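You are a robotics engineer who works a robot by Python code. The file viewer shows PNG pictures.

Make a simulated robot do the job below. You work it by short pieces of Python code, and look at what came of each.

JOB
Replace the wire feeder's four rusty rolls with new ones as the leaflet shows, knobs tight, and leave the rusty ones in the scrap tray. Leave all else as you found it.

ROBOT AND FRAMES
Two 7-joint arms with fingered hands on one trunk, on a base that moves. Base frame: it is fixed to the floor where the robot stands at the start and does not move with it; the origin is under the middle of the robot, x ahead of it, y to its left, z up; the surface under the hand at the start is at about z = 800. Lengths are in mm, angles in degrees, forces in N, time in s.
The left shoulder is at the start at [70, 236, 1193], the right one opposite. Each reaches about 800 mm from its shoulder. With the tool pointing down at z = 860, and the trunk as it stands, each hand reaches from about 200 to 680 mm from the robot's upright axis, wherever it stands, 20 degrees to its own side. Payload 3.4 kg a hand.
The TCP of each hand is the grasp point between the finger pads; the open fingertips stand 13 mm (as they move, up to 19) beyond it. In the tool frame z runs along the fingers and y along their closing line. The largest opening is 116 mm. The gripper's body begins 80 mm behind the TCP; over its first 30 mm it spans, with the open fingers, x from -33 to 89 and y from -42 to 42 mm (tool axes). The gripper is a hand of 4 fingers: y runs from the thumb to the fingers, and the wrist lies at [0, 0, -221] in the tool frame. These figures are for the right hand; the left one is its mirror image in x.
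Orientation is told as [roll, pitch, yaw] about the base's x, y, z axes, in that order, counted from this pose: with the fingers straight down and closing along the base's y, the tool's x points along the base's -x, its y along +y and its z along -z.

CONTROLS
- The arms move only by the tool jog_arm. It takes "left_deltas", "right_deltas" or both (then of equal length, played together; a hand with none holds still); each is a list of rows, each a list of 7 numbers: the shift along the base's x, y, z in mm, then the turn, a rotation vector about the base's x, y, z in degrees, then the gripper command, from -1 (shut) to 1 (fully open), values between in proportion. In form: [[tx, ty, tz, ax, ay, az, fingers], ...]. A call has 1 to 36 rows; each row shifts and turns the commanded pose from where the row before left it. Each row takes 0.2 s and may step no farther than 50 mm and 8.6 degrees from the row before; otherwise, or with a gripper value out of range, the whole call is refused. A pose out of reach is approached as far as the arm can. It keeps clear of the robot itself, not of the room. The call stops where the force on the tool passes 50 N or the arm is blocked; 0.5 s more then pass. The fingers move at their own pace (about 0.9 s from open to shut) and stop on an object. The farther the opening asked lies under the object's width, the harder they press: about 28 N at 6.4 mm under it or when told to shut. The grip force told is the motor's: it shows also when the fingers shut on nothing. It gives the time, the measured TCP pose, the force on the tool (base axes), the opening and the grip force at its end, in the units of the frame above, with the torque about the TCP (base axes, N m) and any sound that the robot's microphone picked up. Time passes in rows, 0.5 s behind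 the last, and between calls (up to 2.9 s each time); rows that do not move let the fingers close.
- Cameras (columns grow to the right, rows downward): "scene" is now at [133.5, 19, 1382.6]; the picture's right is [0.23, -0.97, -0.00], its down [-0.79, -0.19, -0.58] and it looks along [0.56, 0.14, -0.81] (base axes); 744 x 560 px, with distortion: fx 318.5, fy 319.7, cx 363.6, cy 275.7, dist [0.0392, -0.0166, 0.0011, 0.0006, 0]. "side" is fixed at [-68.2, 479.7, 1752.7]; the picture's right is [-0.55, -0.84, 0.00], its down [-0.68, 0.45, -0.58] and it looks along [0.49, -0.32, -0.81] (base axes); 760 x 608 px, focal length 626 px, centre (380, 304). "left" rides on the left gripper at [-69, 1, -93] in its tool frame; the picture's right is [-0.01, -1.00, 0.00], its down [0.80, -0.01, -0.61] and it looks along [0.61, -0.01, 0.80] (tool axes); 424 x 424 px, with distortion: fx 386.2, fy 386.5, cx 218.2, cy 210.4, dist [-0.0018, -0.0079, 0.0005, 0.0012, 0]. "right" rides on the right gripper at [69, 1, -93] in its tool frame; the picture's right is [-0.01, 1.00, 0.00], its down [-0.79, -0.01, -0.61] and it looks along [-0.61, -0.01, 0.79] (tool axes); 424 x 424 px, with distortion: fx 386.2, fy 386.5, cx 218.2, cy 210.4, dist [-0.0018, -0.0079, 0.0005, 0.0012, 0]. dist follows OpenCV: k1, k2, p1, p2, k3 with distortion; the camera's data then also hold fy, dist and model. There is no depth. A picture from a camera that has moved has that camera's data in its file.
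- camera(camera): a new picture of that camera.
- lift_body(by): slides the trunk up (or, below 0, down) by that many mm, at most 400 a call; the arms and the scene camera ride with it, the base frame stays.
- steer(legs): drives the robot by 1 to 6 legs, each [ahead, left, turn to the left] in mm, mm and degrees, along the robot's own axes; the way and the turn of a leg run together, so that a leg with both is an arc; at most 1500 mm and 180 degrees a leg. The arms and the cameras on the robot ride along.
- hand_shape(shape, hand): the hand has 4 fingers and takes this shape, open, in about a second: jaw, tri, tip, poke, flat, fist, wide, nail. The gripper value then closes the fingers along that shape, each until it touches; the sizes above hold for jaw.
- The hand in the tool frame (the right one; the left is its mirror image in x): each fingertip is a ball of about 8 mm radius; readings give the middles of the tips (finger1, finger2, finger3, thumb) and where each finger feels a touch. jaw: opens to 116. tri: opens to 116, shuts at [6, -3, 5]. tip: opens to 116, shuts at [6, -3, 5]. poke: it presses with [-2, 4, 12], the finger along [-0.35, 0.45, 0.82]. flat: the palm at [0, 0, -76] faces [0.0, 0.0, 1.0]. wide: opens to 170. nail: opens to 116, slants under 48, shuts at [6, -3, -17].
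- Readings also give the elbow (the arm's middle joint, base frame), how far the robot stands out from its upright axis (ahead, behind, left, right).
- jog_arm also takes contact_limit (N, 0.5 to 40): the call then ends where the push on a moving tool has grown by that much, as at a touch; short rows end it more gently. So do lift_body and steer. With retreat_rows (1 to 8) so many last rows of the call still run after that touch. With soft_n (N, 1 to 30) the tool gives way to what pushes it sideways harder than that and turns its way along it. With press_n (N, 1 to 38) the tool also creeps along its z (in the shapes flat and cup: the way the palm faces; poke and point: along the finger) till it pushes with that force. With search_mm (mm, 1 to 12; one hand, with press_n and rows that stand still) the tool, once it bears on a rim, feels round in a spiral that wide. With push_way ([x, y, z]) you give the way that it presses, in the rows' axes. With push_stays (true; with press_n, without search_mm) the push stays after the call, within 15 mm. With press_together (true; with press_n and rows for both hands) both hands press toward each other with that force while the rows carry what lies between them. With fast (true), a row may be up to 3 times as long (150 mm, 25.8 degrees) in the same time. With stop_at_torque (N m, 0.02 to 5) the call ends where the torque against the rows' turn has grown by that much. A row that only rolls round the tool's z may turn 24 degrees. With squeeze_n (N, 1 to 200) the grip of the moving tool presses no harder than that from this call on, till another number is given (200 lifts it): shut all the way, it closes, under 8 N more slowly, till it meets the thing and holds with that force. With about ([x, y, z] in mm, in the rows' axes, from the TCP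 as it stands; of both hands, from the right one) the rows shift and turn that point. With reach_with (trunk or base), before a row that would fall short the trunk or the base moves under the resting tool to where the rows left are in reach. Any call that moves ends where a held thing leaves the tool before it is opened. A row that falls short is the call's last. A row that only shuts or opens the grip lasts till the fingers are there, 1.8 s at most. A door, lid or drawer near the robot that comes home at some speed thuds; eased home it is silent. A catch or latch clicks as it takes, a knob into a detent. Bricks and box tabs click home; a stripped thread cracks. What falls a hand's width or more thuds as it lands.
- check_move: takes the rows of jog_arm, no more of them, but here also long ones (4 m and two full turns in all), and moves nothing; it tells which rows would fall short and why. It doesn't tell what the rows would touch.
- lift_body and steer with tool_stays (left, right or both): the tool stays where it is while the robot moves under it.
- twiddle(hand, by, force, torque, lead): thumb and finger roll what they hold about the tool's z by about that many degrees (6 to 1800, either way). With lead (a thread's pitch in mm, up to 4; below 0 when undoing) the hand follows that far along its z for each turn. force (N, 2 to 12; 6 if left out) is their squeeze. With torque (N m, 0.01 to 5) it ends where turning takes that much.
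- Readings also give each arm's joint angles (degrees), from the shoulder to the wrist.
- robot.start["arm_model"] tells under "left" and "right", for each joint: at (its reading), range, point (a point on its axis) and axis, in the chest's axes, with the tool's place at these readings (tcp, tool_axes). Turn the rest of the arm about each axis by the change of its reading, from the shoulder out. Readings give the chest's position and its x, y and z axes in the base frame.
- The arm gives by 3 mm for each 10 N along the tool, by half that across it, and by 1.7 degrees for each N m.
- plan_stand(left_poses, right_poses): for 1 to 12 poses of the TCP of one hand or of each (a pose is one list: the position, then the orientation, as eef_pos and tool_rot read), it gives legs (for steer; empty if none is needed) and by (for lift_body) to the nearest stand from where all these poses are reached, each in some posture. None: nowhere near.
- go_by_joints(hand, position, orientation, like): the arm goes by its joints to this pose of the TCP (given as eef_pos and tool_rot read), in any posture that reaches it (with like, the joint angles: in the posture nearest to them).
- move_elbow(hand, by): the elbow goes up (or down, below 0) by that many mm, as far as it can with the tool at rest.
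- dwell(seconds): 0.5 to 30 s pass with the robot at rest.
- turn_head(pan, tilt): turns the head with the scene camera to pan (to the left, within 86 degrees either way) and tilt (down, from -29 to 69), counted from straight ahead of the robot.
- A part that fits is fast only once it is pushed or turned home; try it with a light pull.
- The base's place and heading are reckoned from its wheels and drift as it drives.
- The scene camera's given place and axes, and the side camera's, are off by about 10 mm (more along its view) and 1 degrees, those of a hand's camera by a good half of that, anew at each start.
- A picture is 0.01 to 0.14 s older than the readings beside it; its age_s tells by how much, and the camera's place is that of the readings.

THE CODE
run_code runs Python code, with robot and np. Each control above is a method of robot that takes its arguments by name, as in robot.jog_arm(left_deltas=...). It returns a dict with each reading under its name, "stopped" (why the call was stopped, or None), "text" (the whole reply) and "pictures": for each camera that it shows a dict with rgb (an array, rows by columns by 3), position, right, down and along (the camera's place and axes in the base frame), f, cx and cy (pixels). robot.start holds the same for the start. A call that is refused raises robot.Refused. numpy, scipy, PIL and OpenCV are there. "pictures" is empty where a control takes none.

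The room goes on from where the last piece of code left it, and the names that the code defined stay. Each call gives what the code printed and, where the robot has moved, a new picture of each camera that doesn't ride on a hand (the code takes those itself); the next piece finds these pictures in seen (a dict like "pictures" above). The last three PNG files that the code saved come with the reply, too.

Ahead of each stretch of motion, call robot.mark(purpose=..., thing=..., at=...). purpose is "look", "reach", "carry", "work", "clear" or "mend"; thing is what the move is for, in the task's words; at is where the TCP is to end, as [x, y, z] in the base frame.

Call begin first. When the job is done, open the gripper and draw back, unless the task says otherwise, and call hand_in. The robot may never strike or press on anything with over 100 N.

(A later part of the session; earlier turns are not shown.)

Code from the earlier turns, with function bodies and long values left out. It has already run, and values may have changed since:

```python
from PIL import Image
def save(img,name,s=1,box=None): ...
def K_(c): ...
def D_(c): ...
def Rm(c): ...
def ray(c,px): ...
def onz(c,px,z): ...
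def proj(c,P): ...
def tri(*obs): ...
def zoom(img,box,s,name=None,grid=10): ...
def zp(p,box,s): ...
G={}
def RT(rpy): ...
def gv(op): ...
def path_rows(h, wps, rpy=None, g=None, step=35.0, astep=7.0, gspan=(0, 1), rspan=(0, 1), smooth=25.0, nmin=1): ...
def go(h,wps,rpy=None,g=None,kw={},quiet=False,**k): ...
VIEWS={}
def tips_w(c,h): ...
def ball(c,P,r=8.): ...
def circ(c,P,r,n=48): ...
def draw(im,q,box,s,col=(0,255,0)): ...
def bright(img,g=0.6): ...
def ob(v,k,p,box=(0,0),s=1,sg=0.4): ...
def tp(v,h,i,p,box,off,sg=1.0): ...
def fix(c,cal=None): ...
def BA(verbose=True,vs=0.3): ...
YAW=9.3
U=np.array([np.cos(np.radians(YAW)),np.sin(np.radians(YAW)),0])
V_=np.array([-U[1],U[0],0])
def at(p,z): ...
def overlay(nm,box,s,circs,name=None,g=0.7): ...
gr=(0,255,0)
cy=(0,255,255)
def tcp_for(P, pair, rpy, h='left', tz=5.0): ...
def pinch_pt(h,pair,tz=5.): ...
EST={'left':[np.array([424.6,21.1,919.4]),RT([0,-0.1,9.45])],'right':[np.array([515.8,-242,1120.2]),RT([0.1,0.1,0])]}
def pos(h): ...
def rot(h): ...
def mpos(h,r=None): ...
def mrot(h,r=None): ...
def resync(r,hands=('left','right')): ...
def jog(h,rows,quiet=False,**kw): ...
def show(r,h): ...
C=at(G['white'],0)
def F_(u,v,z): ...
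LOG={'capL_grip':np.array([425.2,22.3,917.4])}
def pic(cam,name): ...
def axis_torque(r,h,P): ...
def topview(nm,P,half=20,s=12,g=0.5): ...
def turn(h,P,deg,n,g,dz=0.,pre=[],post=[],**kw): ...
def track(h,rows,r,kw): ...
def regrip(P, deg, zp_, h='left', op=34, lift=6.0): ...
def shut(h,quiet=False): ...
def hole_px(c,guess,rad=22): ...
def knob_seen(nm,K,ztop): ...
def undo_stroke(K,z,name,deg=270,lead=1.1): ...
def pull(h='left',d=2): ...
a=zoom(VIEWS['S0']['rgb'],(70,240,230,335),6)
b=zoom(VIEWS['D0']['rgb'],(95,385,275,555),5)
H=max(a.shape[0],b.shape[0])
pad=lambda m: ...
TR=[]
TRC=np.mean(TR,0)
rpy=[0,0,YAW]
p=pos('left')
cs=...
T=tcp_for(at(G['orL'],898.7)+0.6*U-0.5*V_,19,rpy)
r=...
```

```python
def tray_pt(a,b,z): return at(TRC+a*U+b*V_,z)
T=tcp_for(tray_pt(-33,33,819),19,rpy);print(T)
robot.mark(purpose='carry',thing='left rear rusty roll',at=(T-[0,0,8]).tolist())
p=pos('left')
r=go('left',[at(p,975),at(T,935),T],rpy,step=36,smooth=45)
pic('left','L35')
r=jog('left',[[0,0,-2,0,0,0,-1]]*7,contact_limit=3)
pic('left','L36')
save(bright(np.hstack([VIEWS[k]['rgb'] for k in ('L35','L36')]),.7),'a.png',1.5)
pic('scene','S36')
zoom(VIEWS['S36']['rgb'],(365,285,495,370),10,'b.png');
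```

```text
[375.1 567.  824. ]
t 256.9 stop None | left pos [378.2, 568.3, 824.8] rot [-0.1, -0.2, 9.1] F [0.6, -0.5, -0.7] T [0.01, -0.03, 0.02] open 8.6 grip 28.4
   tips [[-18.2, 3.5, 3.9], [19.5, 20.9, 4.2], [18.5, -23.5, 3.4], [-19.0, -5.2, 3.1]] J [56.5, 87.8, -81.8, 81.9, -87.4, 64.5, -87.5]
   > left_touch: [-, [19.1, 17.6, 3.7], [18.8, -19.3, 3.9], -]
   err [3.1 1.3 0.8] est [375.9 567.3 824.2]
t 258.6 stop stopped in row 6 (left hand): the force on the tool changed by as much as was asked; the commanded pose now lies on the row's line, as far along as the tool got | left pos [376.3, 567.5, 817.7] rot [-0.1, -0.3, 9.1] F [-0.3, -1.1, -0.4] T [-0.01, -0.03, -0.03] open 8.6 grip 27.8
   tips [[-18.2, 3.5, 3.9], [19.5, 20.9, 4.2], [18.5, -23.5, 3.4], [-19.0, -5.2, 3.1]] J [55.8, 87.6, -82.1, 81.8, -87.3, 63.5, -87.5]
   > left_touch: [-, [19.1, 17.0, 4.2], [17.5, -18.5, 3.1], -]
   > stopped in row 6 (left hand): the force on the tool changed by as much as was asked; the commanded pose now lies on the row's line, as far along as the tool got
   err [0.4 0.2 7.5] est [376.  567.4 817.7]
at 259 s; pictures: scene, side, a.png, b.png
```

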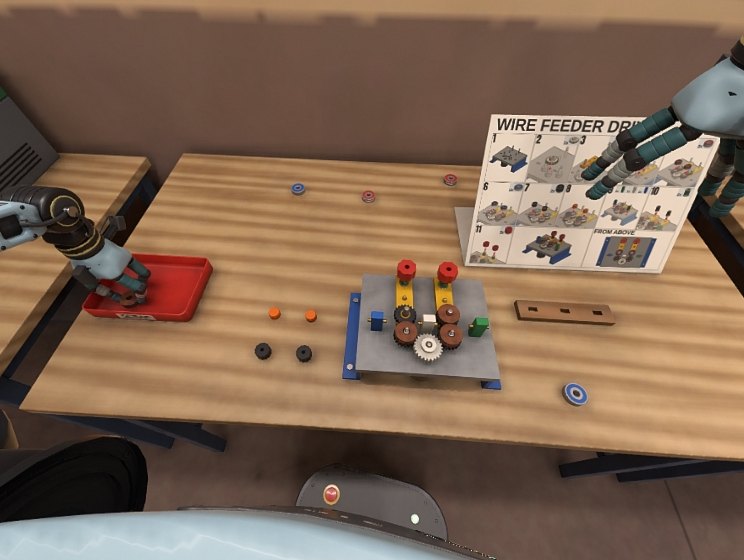

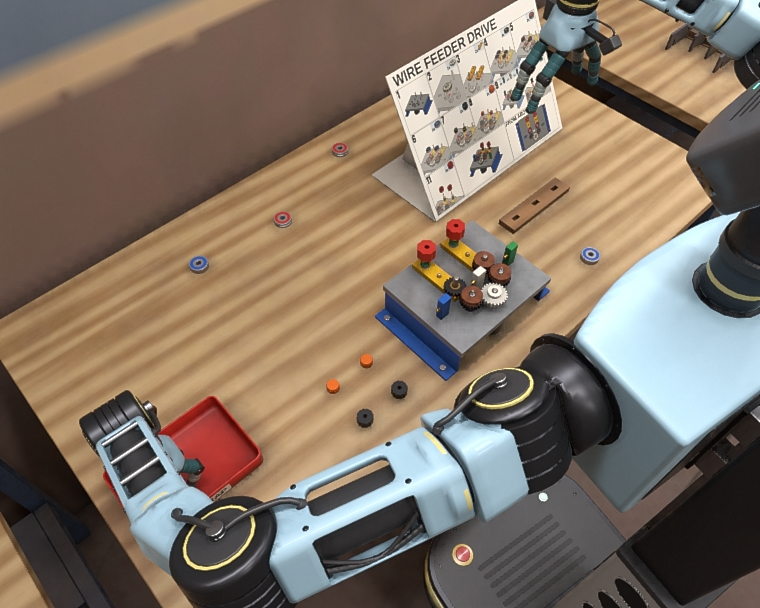

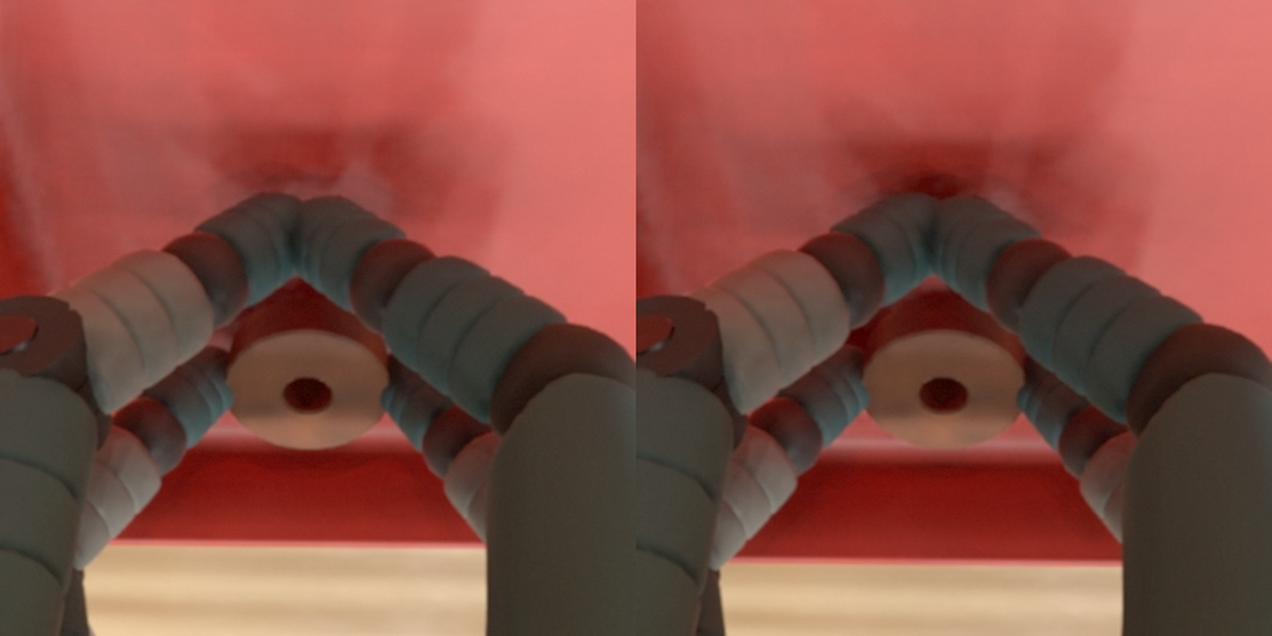

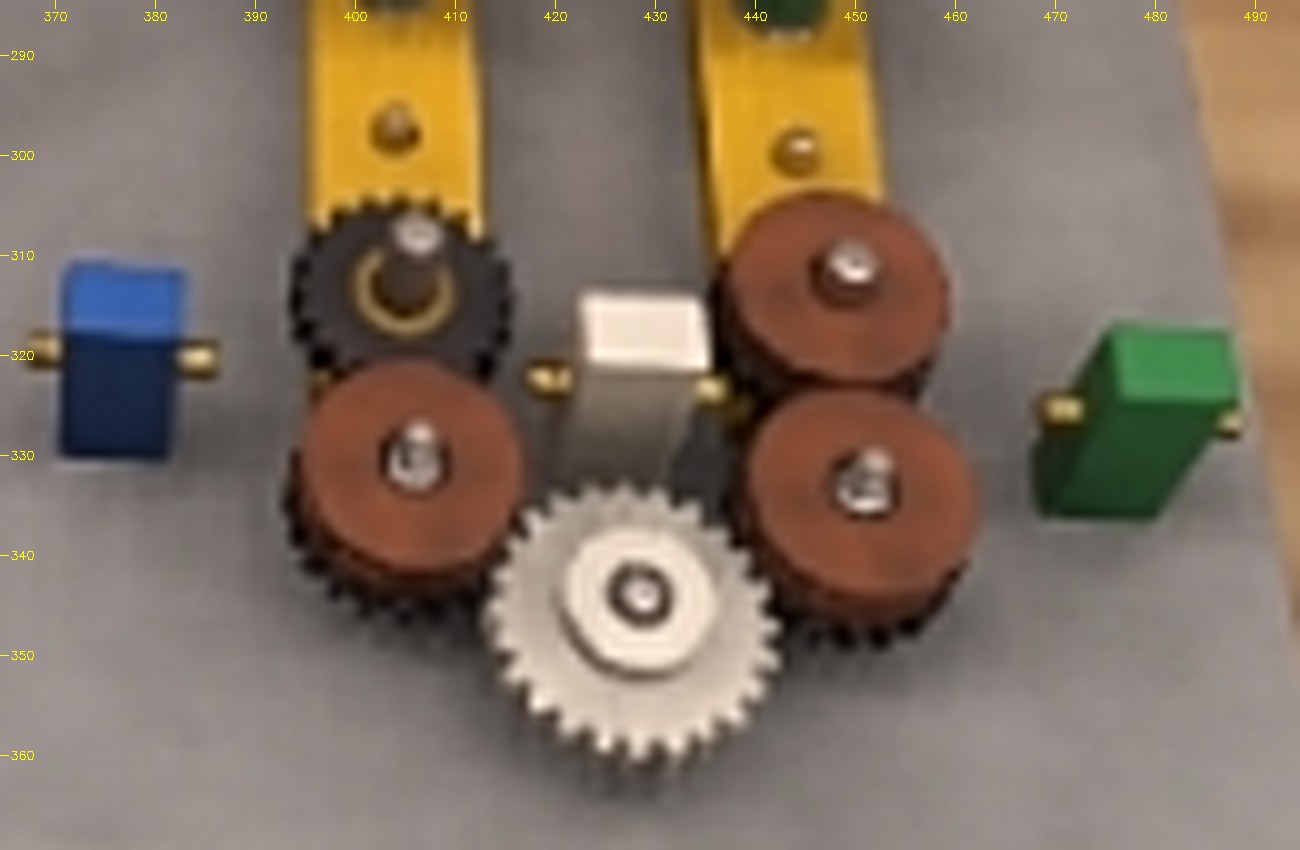

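```python
robot.mark(purpose='clear',thing='left rear rusty roll',at=(pos('left')+[0,0,45]).tolist())
r=jog('left',[[0,0,0,0,0,0,gv(43)]],quiet=True);print(r['text'].count('heard'),r['left_force'])
r=jog('left',[[0,0,12,0,0,0,gv(43)],[0,0,30,0,0,0,gv(43)]],quiet=True)
pic('left','L37')
T=tcp_for(at(G['orR'],928),19,rpy)
robot.mark(purpose='reach',thing='right rear rusty roll',at=(T-[0,0,29]).tolist())
p=pos('left')
r=go('left',[at(p-30*V_,935),at(T+110*V_,980),at(T+10*V_,975),T],rpy,gv(43),step=38,smooth=45)
pic('left','L38')
cs=[]
for k in ('bkL','bkR','orL','orR'): cs+=[(at(G[k],904.5),18,cy),(at(G[k],913),2.5,gr)]
overlay('L38',(0,60,424,400),3,cs,'a.png');save(VIEWS['L37']['rgb'],'b.png',1.5)
```

```text
0 [-0.2, 0.1, 0.2]
t 266.9 stop None | left pos [437.7, -48.6, 933.9] rot [-0.1, 0.2, 9.7] F [0.6, 0.6, 0.5] T [0.0, -0.01, 0.0] open 43.0 grip 0.1
   tips [[-19.6, 29.0, 4.9], [18.9, 30.4, 4.6], [19.2, -31.0, 4.6], [-18.8, -29.6, 6.0]] J [77.4, 7.1, -82.6, 85.6, -103.0, 94.5, -3.2]
   err [1.2 1.5 0.9] est [436.8 -49.7 933.2]
at 267 s; pictures: scene, side, a.png, b.png
```

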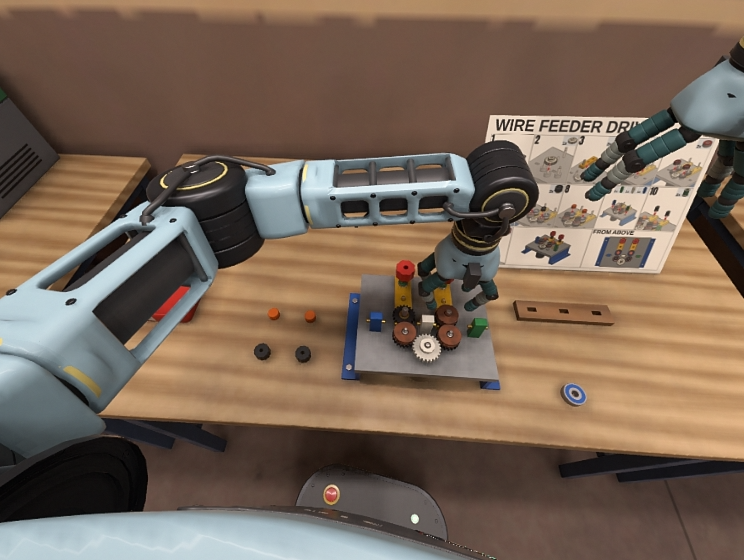

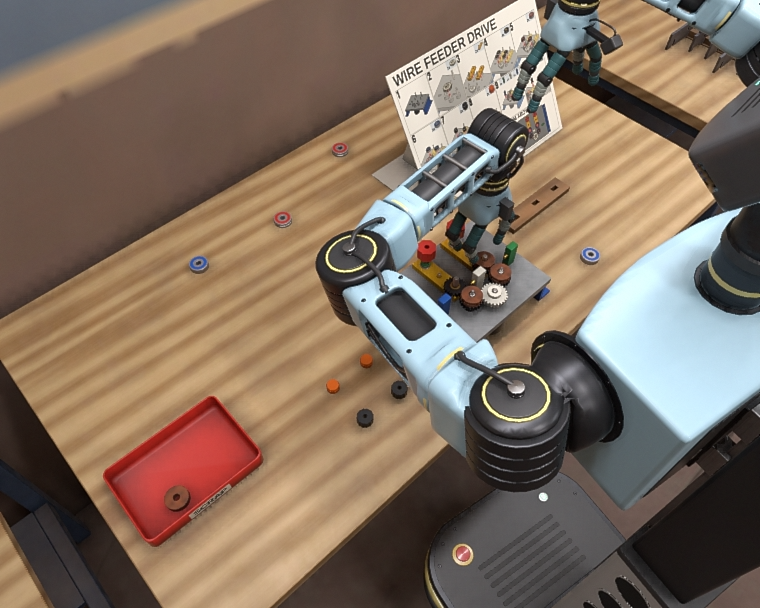

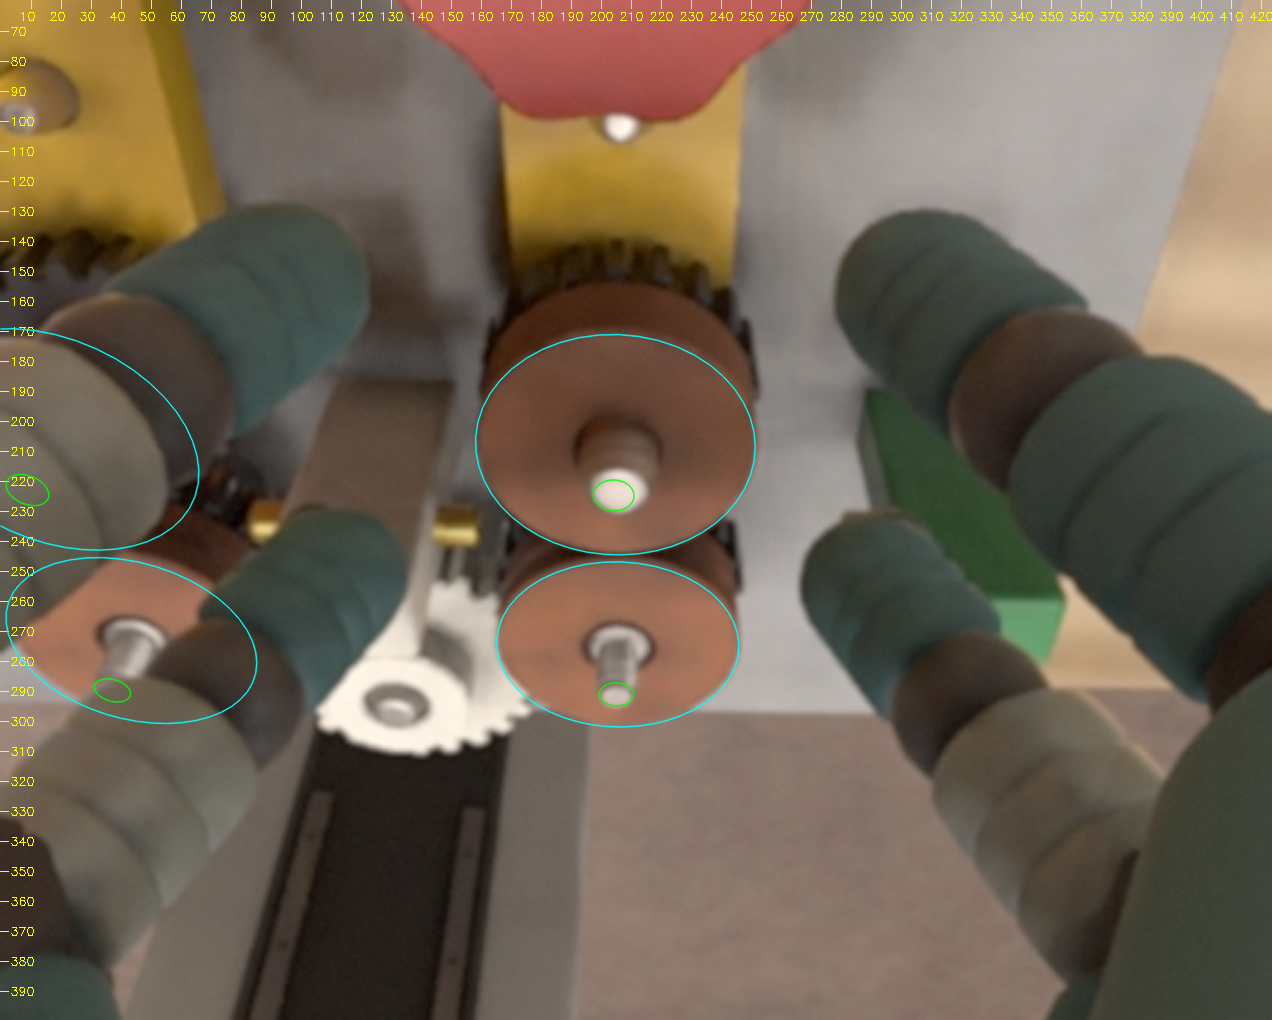

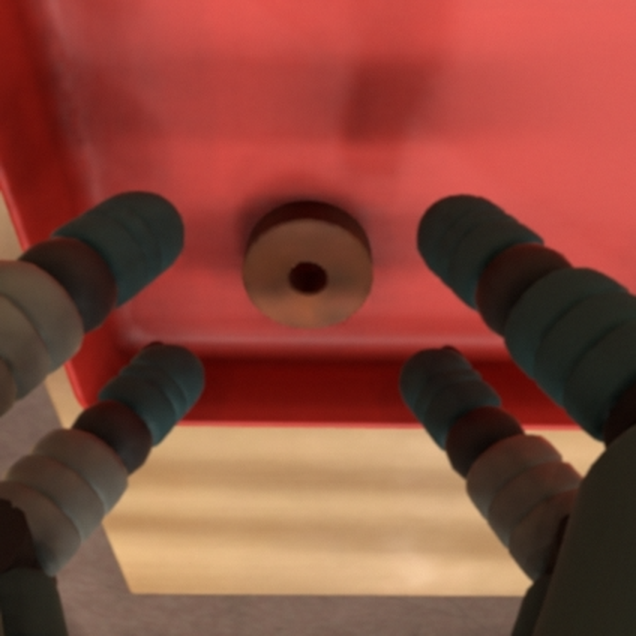

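```python
T=tcp_for(at(G['orR'],899)-0.4*V_,19,rpy)
r=go('left',[T],rpy,step=10,kw=dict(contact_limit=5))
assert not r['stopped']
r=shut('left')
LOG['pR_grip']=pos('left');pic('left','L39')
robot.mark(purpose='work',thing='right rear rusty roll',at=(pos('left')+[0,0,24]).tolist())
r=jog('left',[[0,0,2,0,0,0,-1]]*2+[[0,0,4,0,0,0,-1]]*5,contact_limit=12)
pic('left','L40')
assert not r['stopped'] and 'left_touch' in r
T=tcp_for(tray_pt(7,33,818),19,rpy)
robot.mark(purpose='carry',thing='right rear rusty roll',at=(T-[0,0,6]).tolist())
p=pos('left')
r=go('left',[at(p,975),at(p+130*V_,975),at(T,915),T],rpy,step=36,smooth=45)
pic('left','L41')
r=jog('left',[[0,0,-2,0,0,0,-1]]*5,contact_limit=3)
pic('left','L42')
save(bright(np.hstack([VIEWS[k]['rgb'] for k in ('L39','L40','L42')]),.7),'a.png',1.5)
```

```text
t 268.6 stop None | left pos [435.3, -49.8, 904.9] rot [-0.1, 0.3, 9.7] F [-0.1, -0.1, -1.4] T [0.0, 0.02, -0.05] open 43.0 grip 0.1
   tips [[-19.6, 29.0, 4.9], [18.9, 30.4, 4.6], [19.2, -31.0, 4.6], [-18.8, -29.6, 6.0]] J [74.9, 6.9, -85.0, 84.6, -105.1, 91.5, -3.5]
   err [-1.3  0.7  0.9] est [436.3 -50.3 904.2]
t 273.9 stop None | left pos [435.5, -49.7, 904.6] rot [-0.1, 0.2, 9.7] F [1.2, -0.1, -1.2] T [0.01, 0.01, 0.0] open 10.6 grip 28.3
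   tips [[-19.0, 5.4, 3.9], [19.3, 23.4, 4.0], [18.8, -21.9, 3.8], [-19.0, -2.8, 2.2]] J [74.9, 6.9, -85.0, 84.7, -105.2, 91.4, -3.5]
   > left_mean force: [-0.01, 0.05, -0.28]
   > left_touch: [-, [19.0, 18.0, 3.6], [18.4, -18.0, 3.7], -]
   > right_mean force: [-0.08, -0.1, 0.16]
t 275.8 stop None | left pos [436.6, -49.2, 927.3] rot [-0.1, 0.0, 9.2] F [-0.7, -1.5, -0.1] T [0.02, -0.04, -0.02] open 10.6 grip 28.1
   tips [[-19.0, 5.4, 3.9], [19.3, 23.4, 4.0], [18.8, -21.9, 3.8], [-19.0, -2.8, 2.2]] J [77.0, 7.2, -83.3, 85.7, -103.3, 93.8, -3.5]
   > left_touch: [-, [19.2, 18.5, 4.7], [17.6, -17.9, 4.4], -]
   err [ 0.5  1.  -1. ] est [436.2 -49.9 928.1]
t 281.9 stop None | left pos [412.9, 574.8, 820.6] rot [-0.1, 0.0, 9.2] F [-0.6, -0.3, -1.8] T [0.01, -0.02, 0.0] open 10.5 grip 28.3
   tips [[-19.0, 5.4, 3.9], [19.3, 23.4, 4.0], [18.8, -21.9, 3.8], [-19.0, -2.8, 2.2]] J [54.8, 79.5, -76.0, 71.1, -89.0, 68.3, -90.1]
   > left_touch: [-, [19.0, 17.4, 2.8], [17.4, -16.8, 4.1], -]
   err [-1.7  1.3 -2.4] est [414.2 573.8 822.4]
t 283.4 stop stopped in row 5 (left hand): the force on the tool changed by as much as was asked; the commanded pose now lies on the row's line, as far along as the tool got | left pos [415.0, 573.7, 817.6] rot [-0.1, 0.1, 9.2] F [0.4, 0.1, 0.4] T [0.05, 0.02, 0.0] open 10.5 grip 27.6
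   tips [[-19.0, 5.4, 3.9], [19.3, 23.4, 4.0], [18.8, -21.9, 3.8], [-19.0, -2.8, 2.2]] J [54.5, 78.9, -76.1, 70.6, -89.1, 68.1, -90.1]
   > left_touch: [-, [19.3, 17.9, 5.6], [17.8, -18.5, 4.6], -]
   > stopped in row 5 (left hand): the force on the tool changed by as much as was asked; the commanded pose now lies on the row's line, as far along as the tool got
   err [ 0.8 -0.1  5.2] est [414.4 573.8 817.6]
at 283 s; pictures: scene, side, a.png
```

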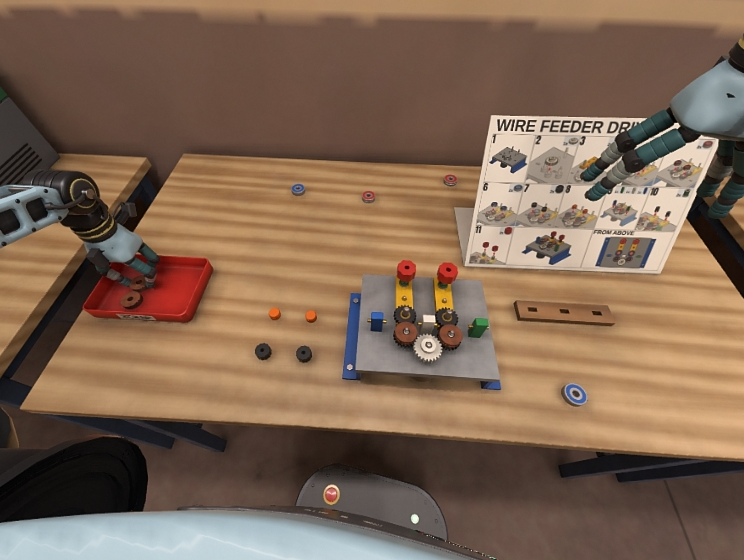

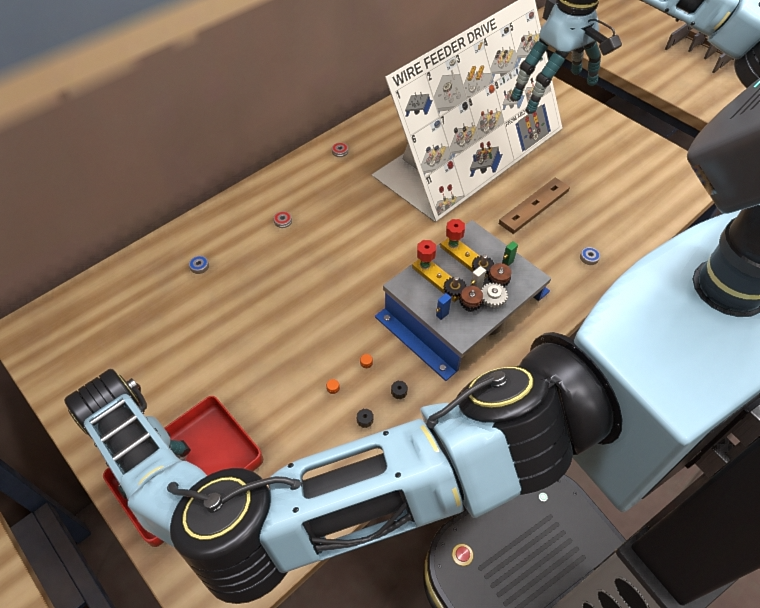

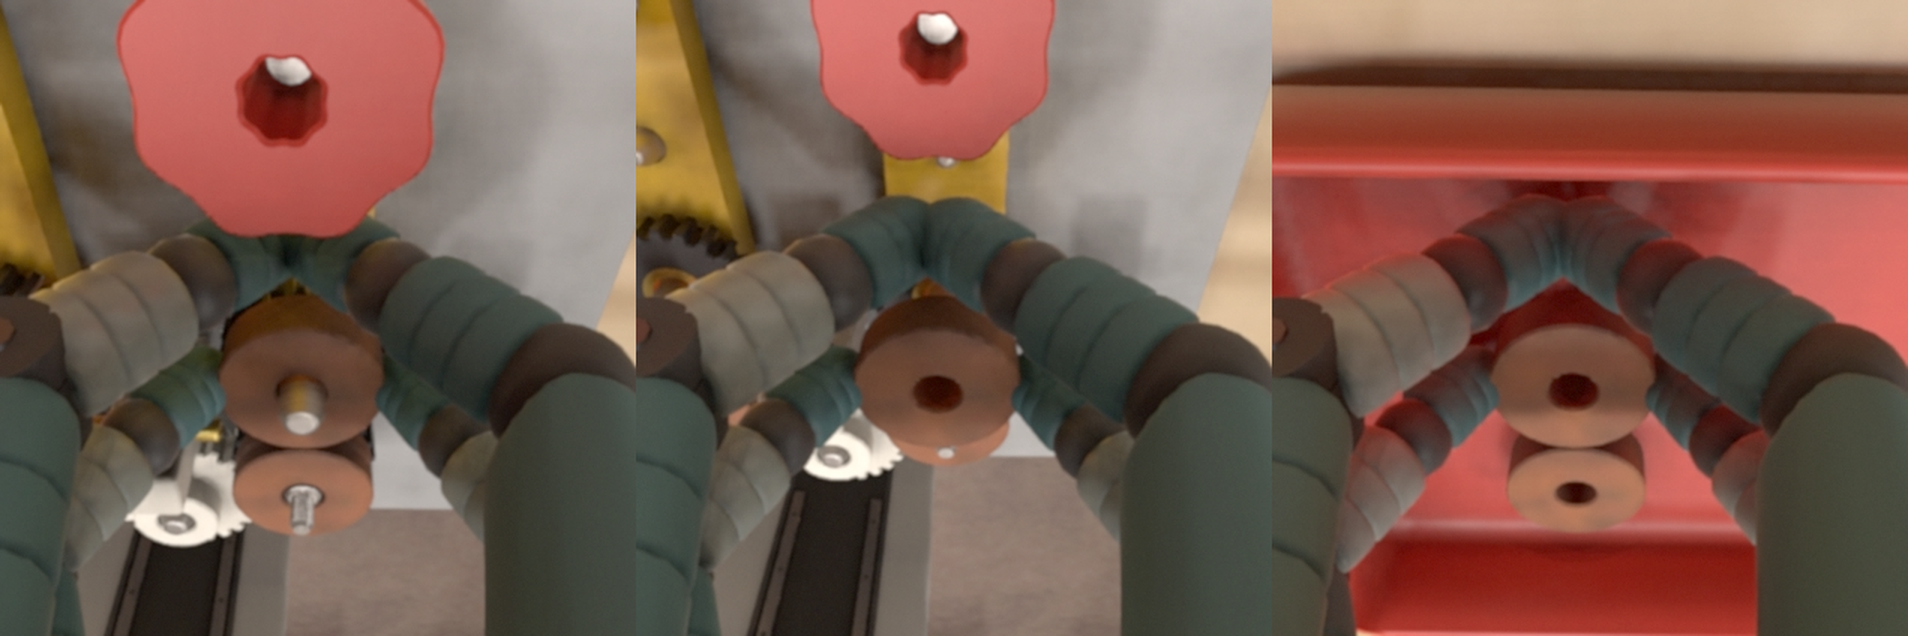

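```python
robot.mark(purpose='clear',thing='right rear rusty roll',at=(pos('left')+[0,0,42]).tolist())
r=jog('left',[[0,0,0,0,0,0,gv(42)]],quiet=True);print(r['text'].count('heard'),r['left_force'])
r=jog('left',[[0,0,12,0,0,0,gv(42)],[0,0,30,0,0,0,gv(42)]],quiet=True)
rpyD=[0,3,YAW]
T=tcp_for(at(G['bkL'],930),-19,rpyD)
robot.mark(purpose='reach',thing='left front rusty roll',at=(T-[0,0,29]).tolist())
p=pos('left')
r=go('left',[at(p-30*V_,930),at(T+90*V_,975),at(T+10*V_,970),T],rpyD,gv(42),step=38,smooth=45)
pic('left','L43')
cs=[]
for k in ('bkL','bkR'): cs+=[(at(G[k],904.5),18,cy),(at(G[k],913.5),2.5,gr)]
for k in ('orL','orR'): cs+=[(at(G[k],893),7.5,cy),(at(G[k],913),3,gr)]
overlay('L43',(0,0,424,300),4,cs,'a.png');
```

```text
0 [0.5, 0.1, 1.3]
t 290.6 stop None | left pos [350.3, 8.1, 938.0] rot [0.2, 3.0, 9.3] F [-0.6, 0.1, 0.3] T [-0.01, 0.05, -0.01] open 43.0 grip 0.0
   tips [[-19.4, 29.1, 3.7], [19.3, 29.4, 4.8], [19.3, -29.0, 4.2], [-19.2, -29.7, 3.8]] J [73.9, 21.7, -81.5, 112.8, -100.1, 97.5, 8.7]
   err [-0.3 -0.7  2. ] est [350.5   8.6 936.5]
at 291 s; pictures: scene, side, a.png
```

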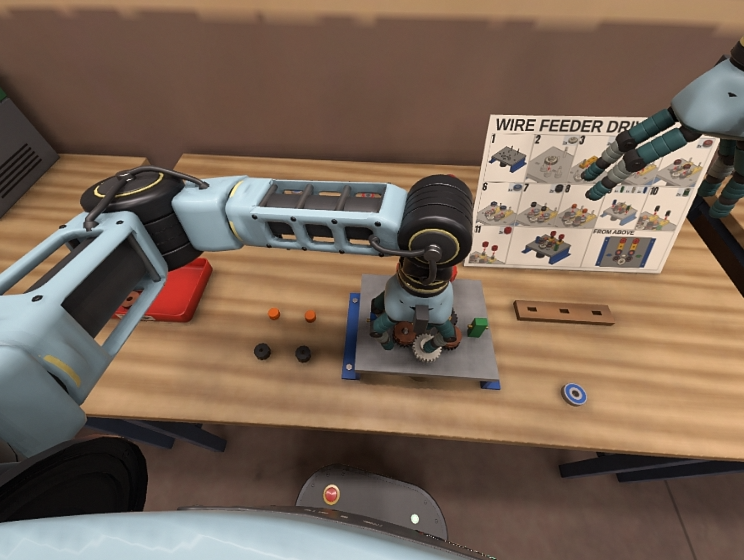

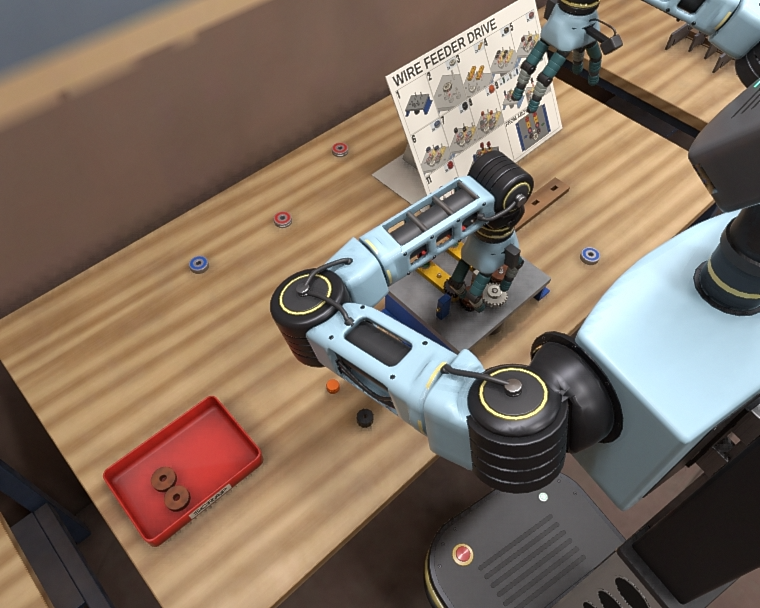

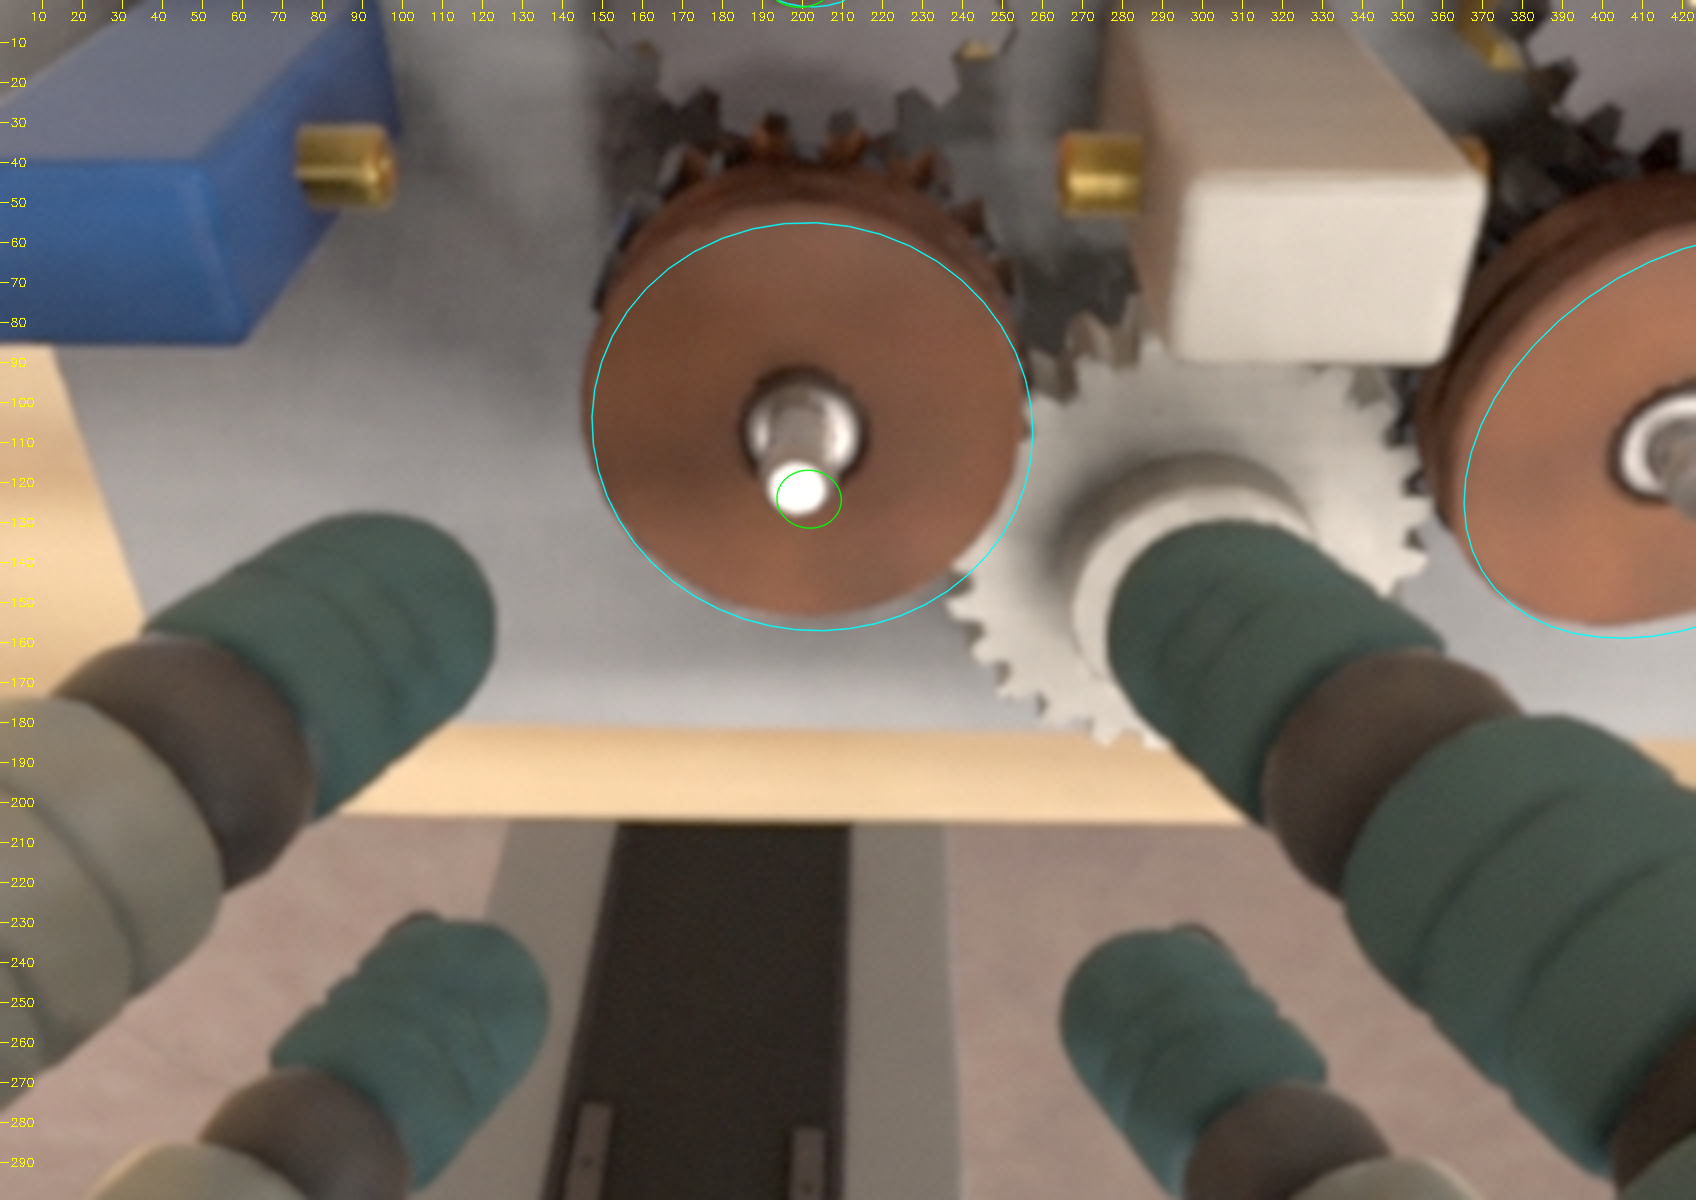

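```python
EST['left'][0][2]+=0.6
T=tcp_for(at(G['bkL'],900.5)+0.7*U+0.6*V_,-19,rpyD)
r=go('left',[T],rpyD,step=8,kw=dict(contact_limit=4))
print(pinch_pt('left',-19));pic('left','L44')
assert pinch_pt('left',-19)[2]<902.5
r=shut('left')
LOG['dL_grip']=pos('left');pic('left','L45')
robot.mark(purpose='work',thing='left front rusty roll',at=(pos('left')+[0,0,24]).tolist())
r=jog('left',[[0,0,2,0,0,0,-1]]*2+[[0,0,4,0,0,0,-1]]*5,contact_limit=12)
pic('left','L46')
save(bright(np.hstack([VIEWS[k]['rgb'] for k in ('L44','L45','L46')]),.7),'a.png',1.5)
```

```text
t 293.5 stop stopped in row 5 (left hand): the force on the tool changed by as much as was asked; the commanded pose now lies on the row's line, as far along as the tool got | left pos [351.4, 8.9, 905.1] rot [-0.2, 2.7, 9.4] F [0.9, 0.5, 2.1] T [-0.06, -0.06, 0.05] open 41.7 grip 0.1
   tips [[-19.4, 29.1, 3.7], [19.3, 29.4, 4.8], [19.3, -29.0, 4.2], [-17.7, -27.9, 5.2]] J [71.3, 22.4, -84.4, 111.9, -104.0, 94.2, 7.5]
   > left_touch: [-, -, -, [-17.6, -32.4, 13.9]]
   > stopped in row 5 (left hand): the force on the tool changed by as much as was asked; the commanded pose now lies on the row's line, as far along as the tool got
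   err [ 0.2 -0.6 -1.4] est [351.2   9.3 905.1]
[369.7  12.4 899.1]
t 295.4 stop None | left pos [351.1, 9.3, 906.3] rot [0.0, 2.9, 9.3] F [-0.4, -0.9, -0.5] T [0.01, -0.05, -0.02] open 24.7 grip 24.3
   tips [[-19.4, 24.9, 5.1], [18.9, 5.1, 4.8], [19.1, -11.3, 4.7], [-18.8, -25.3, 3.3]] J [71.3, 22.5, -84.5, 111.9, -103.9, 94.2, 7.4]
   > left_mean force: [-0.42, -0.66, 0.67]
   > left_touch: [[-18.7, 18.9, 4.6], -, -, [-17.4, -20.5, 6.1]]
   > right_mean force: [0.08, 0.08, 0.18]
t 297.5 stop None | left pos [349.4, 9.4, 929.2] rot [0.0, 2.9, 9.3] F [0.3, 0.3, -0.6] T [0.05, -0.01, 0.05] open 23.4 grip 28.3
   tips [[-18.6, 22.9, 3.8], [19.4, 2.7, 2.4], [19.1, -5.7, 3.5], [-19.0, -23.6, 4.1]] J [73.2, 22.2, -82.3, 112.9, -101.0, 96.6, 8.4]
   > left_touch: [[-16.8, 17.8, 3.9], -, -, [-17.3, -17.7, 4.2]]
   err [-1.8  0.1 -0.4] est [350.7   9.3 929.5]
at 297 s; pictures: scene, side, a.png
```

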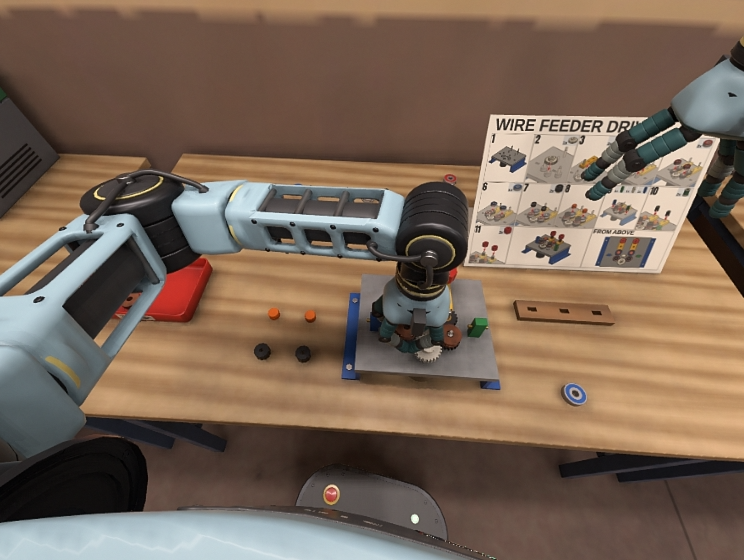

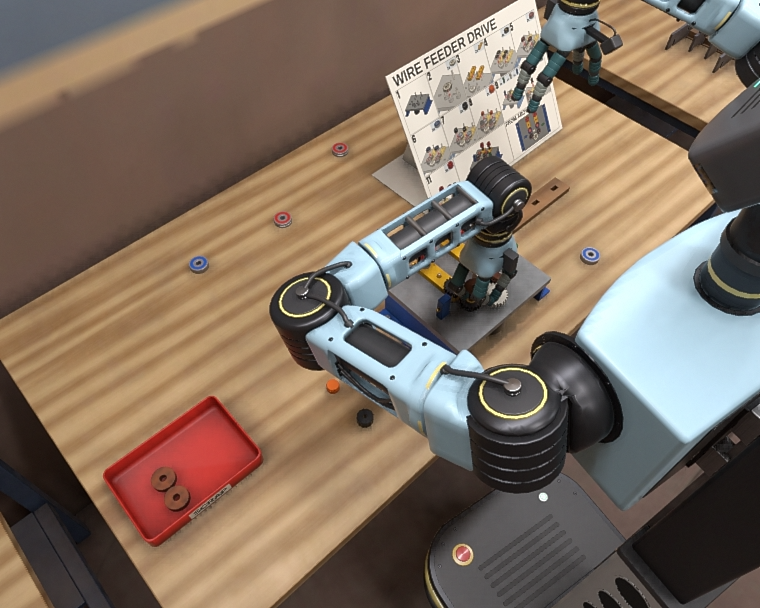

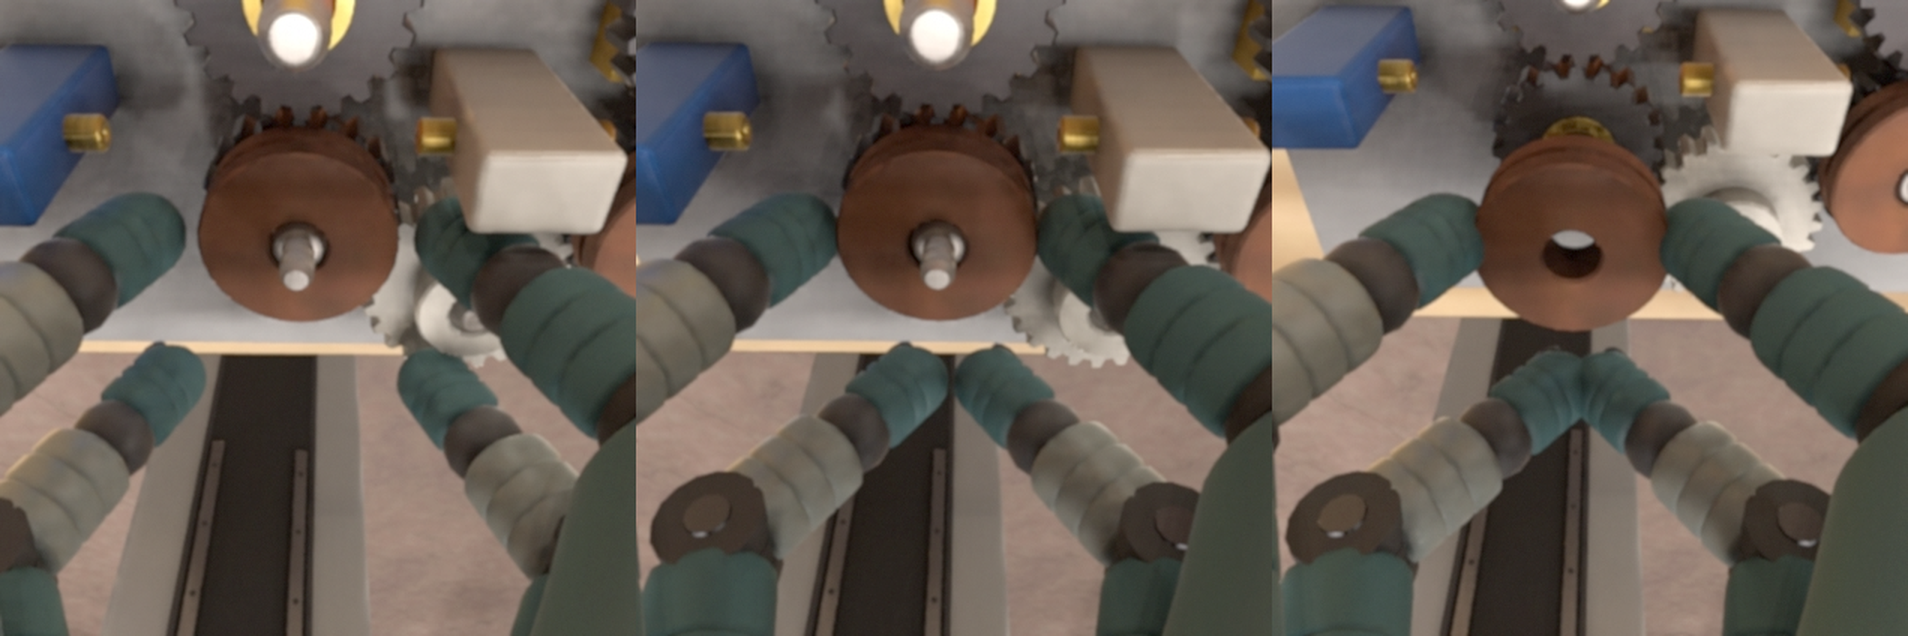

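```python
T=tcp_for(tray_pt(33,-33,818),-19,rpyD)
robot.mark(purpose='carry',thing='left front rusty roll',at=(T-[0,0,6]).tolist())
p=pos('left')
r=go('left',[at(p,970),at(p+90*V_,965),at(T,915),T],rpyD,step=36,smooth=45)
pic('left','L47')
r=jog('left',[[0,0,-2,0,0,0,-1]]*6,contact_limit=3)
pic('left','L48')
assert r['stopped']
robot.mark(purpose='clear',thing='left front rusty roll',at=(pos('left')+[0,0,42]).tolist())
r=jog('left',[[0,0,0,0,0,0,gv(42)]],quiet=True);print(r['text'].count('heard'),r['left_force'])
r=jog('left',[[0,0,12,0,0,0,gv(42)],[0,0,30,0,0,0,gv(42)]],quiet=True)
pic('scene','S48');pic('side','D48')
T=tcp_for(at(G['bkR'],930),-19,rpyD)
robot.mark(purpose='reach',thing='right front rusty roll',at=(T-[0,0,29]).tolist())
p=pos('left')
r=go('left',[at(p-30*V_,930),at(T+150*V_,970),at(T+10*V_,965),T],rpyD,gv(42),step=38,smooth=45)
pic('left','L49')
cs=[]
for k in ('bkL','bkR'): cs+=[(at(G[k],904.5),18,cy),(at(G[k],913.5),2.5,gr)]
overlay('L49',(0,0,424,300),4,cs,'a.png')
save(bright(np.hstack([VIEWS[k]['rgb'] for k in ('L46','L47','L48')]),.7),'b.png',1.5)
```

```text
t 303.0 stop None | left pos [414.4, 507.3, 825.2] rot [-0.1, 2.9, 9.3] F [-0.1, 0.2, -1.0] T [0.02, -0.01, -0.01] open 23.4 grip 27.7
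   tips [[-18.8, 22.2, 3.7], [19.4, 2.7, 2.4], [19.1, -5.7, 3.5], [-19.2, -22.4, 3.5]] J [54.5, 79.4, -74.7, 83.7, -93.5, 72.6, -76.8]
   > left_touch: [[-17.1, 17.3, 4.2], -, -, [-16.4, -18.8, 2.8]]
   err [0.7 0.9 1.2] est [413.9 506.7 824.3]
t 304.7 stop stopped in row 6 (left hand): the force on the tool changed by as much as was asked; the commanded pose now lies on the row's line, as far along as the tool got | left pos [414.6, 505.2, 817.1] rot [0.0, 2.9, 9.3] F [0.3, -0.6, -0.4] T [0.02, -0.02, 0.03] open 23.4 grip 28.2
   tips [[-18.8, 22.2, 3.7], [19.4, 2.7, 2.4], [19.1, -5.7, 3.5], [-19.2, -22.4, 3.5]] J [57.3, 78.6, -79.3, 82.6, -92.9, 70.7, -76.9]
   > left_touch: [[-17.5, 17.2, 5.1], -, -, [-17.4, -18.9, 2.7]]
   > stopped in row 6 (left hand): the force on the tool changed by as much as was asked; the commanded pose now lies on the row's line, as far along as the tool got
   err [ 0.7 -1.5  4.8] est [414.  506.3 817.1]
0 [1.0, 0.2, 0.2]
t 312.5 stop None | left pos [362.8, -63.2, 936.8] rot [0.0, 2.9, 9.3] F [0.8, 0.1, 0.3] T [0.01, 0.01, 0.05] open 41.1 grip 0.0
   tips [[-19.2, 29.1, 5.5], [18.6, 28.8, 5.0], [18.7, -29.7, 5.2], [-19.1, -28.9, 4.8]] J [74.9, 7.1, -82.5, 97.9, -101.4, 96.9, 8.6]
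   err [ 0.3 -0.9  0.8] est [362.6 -62.6 936.2]
at 312 s; pictures: scene, side, a.png, b.png
```

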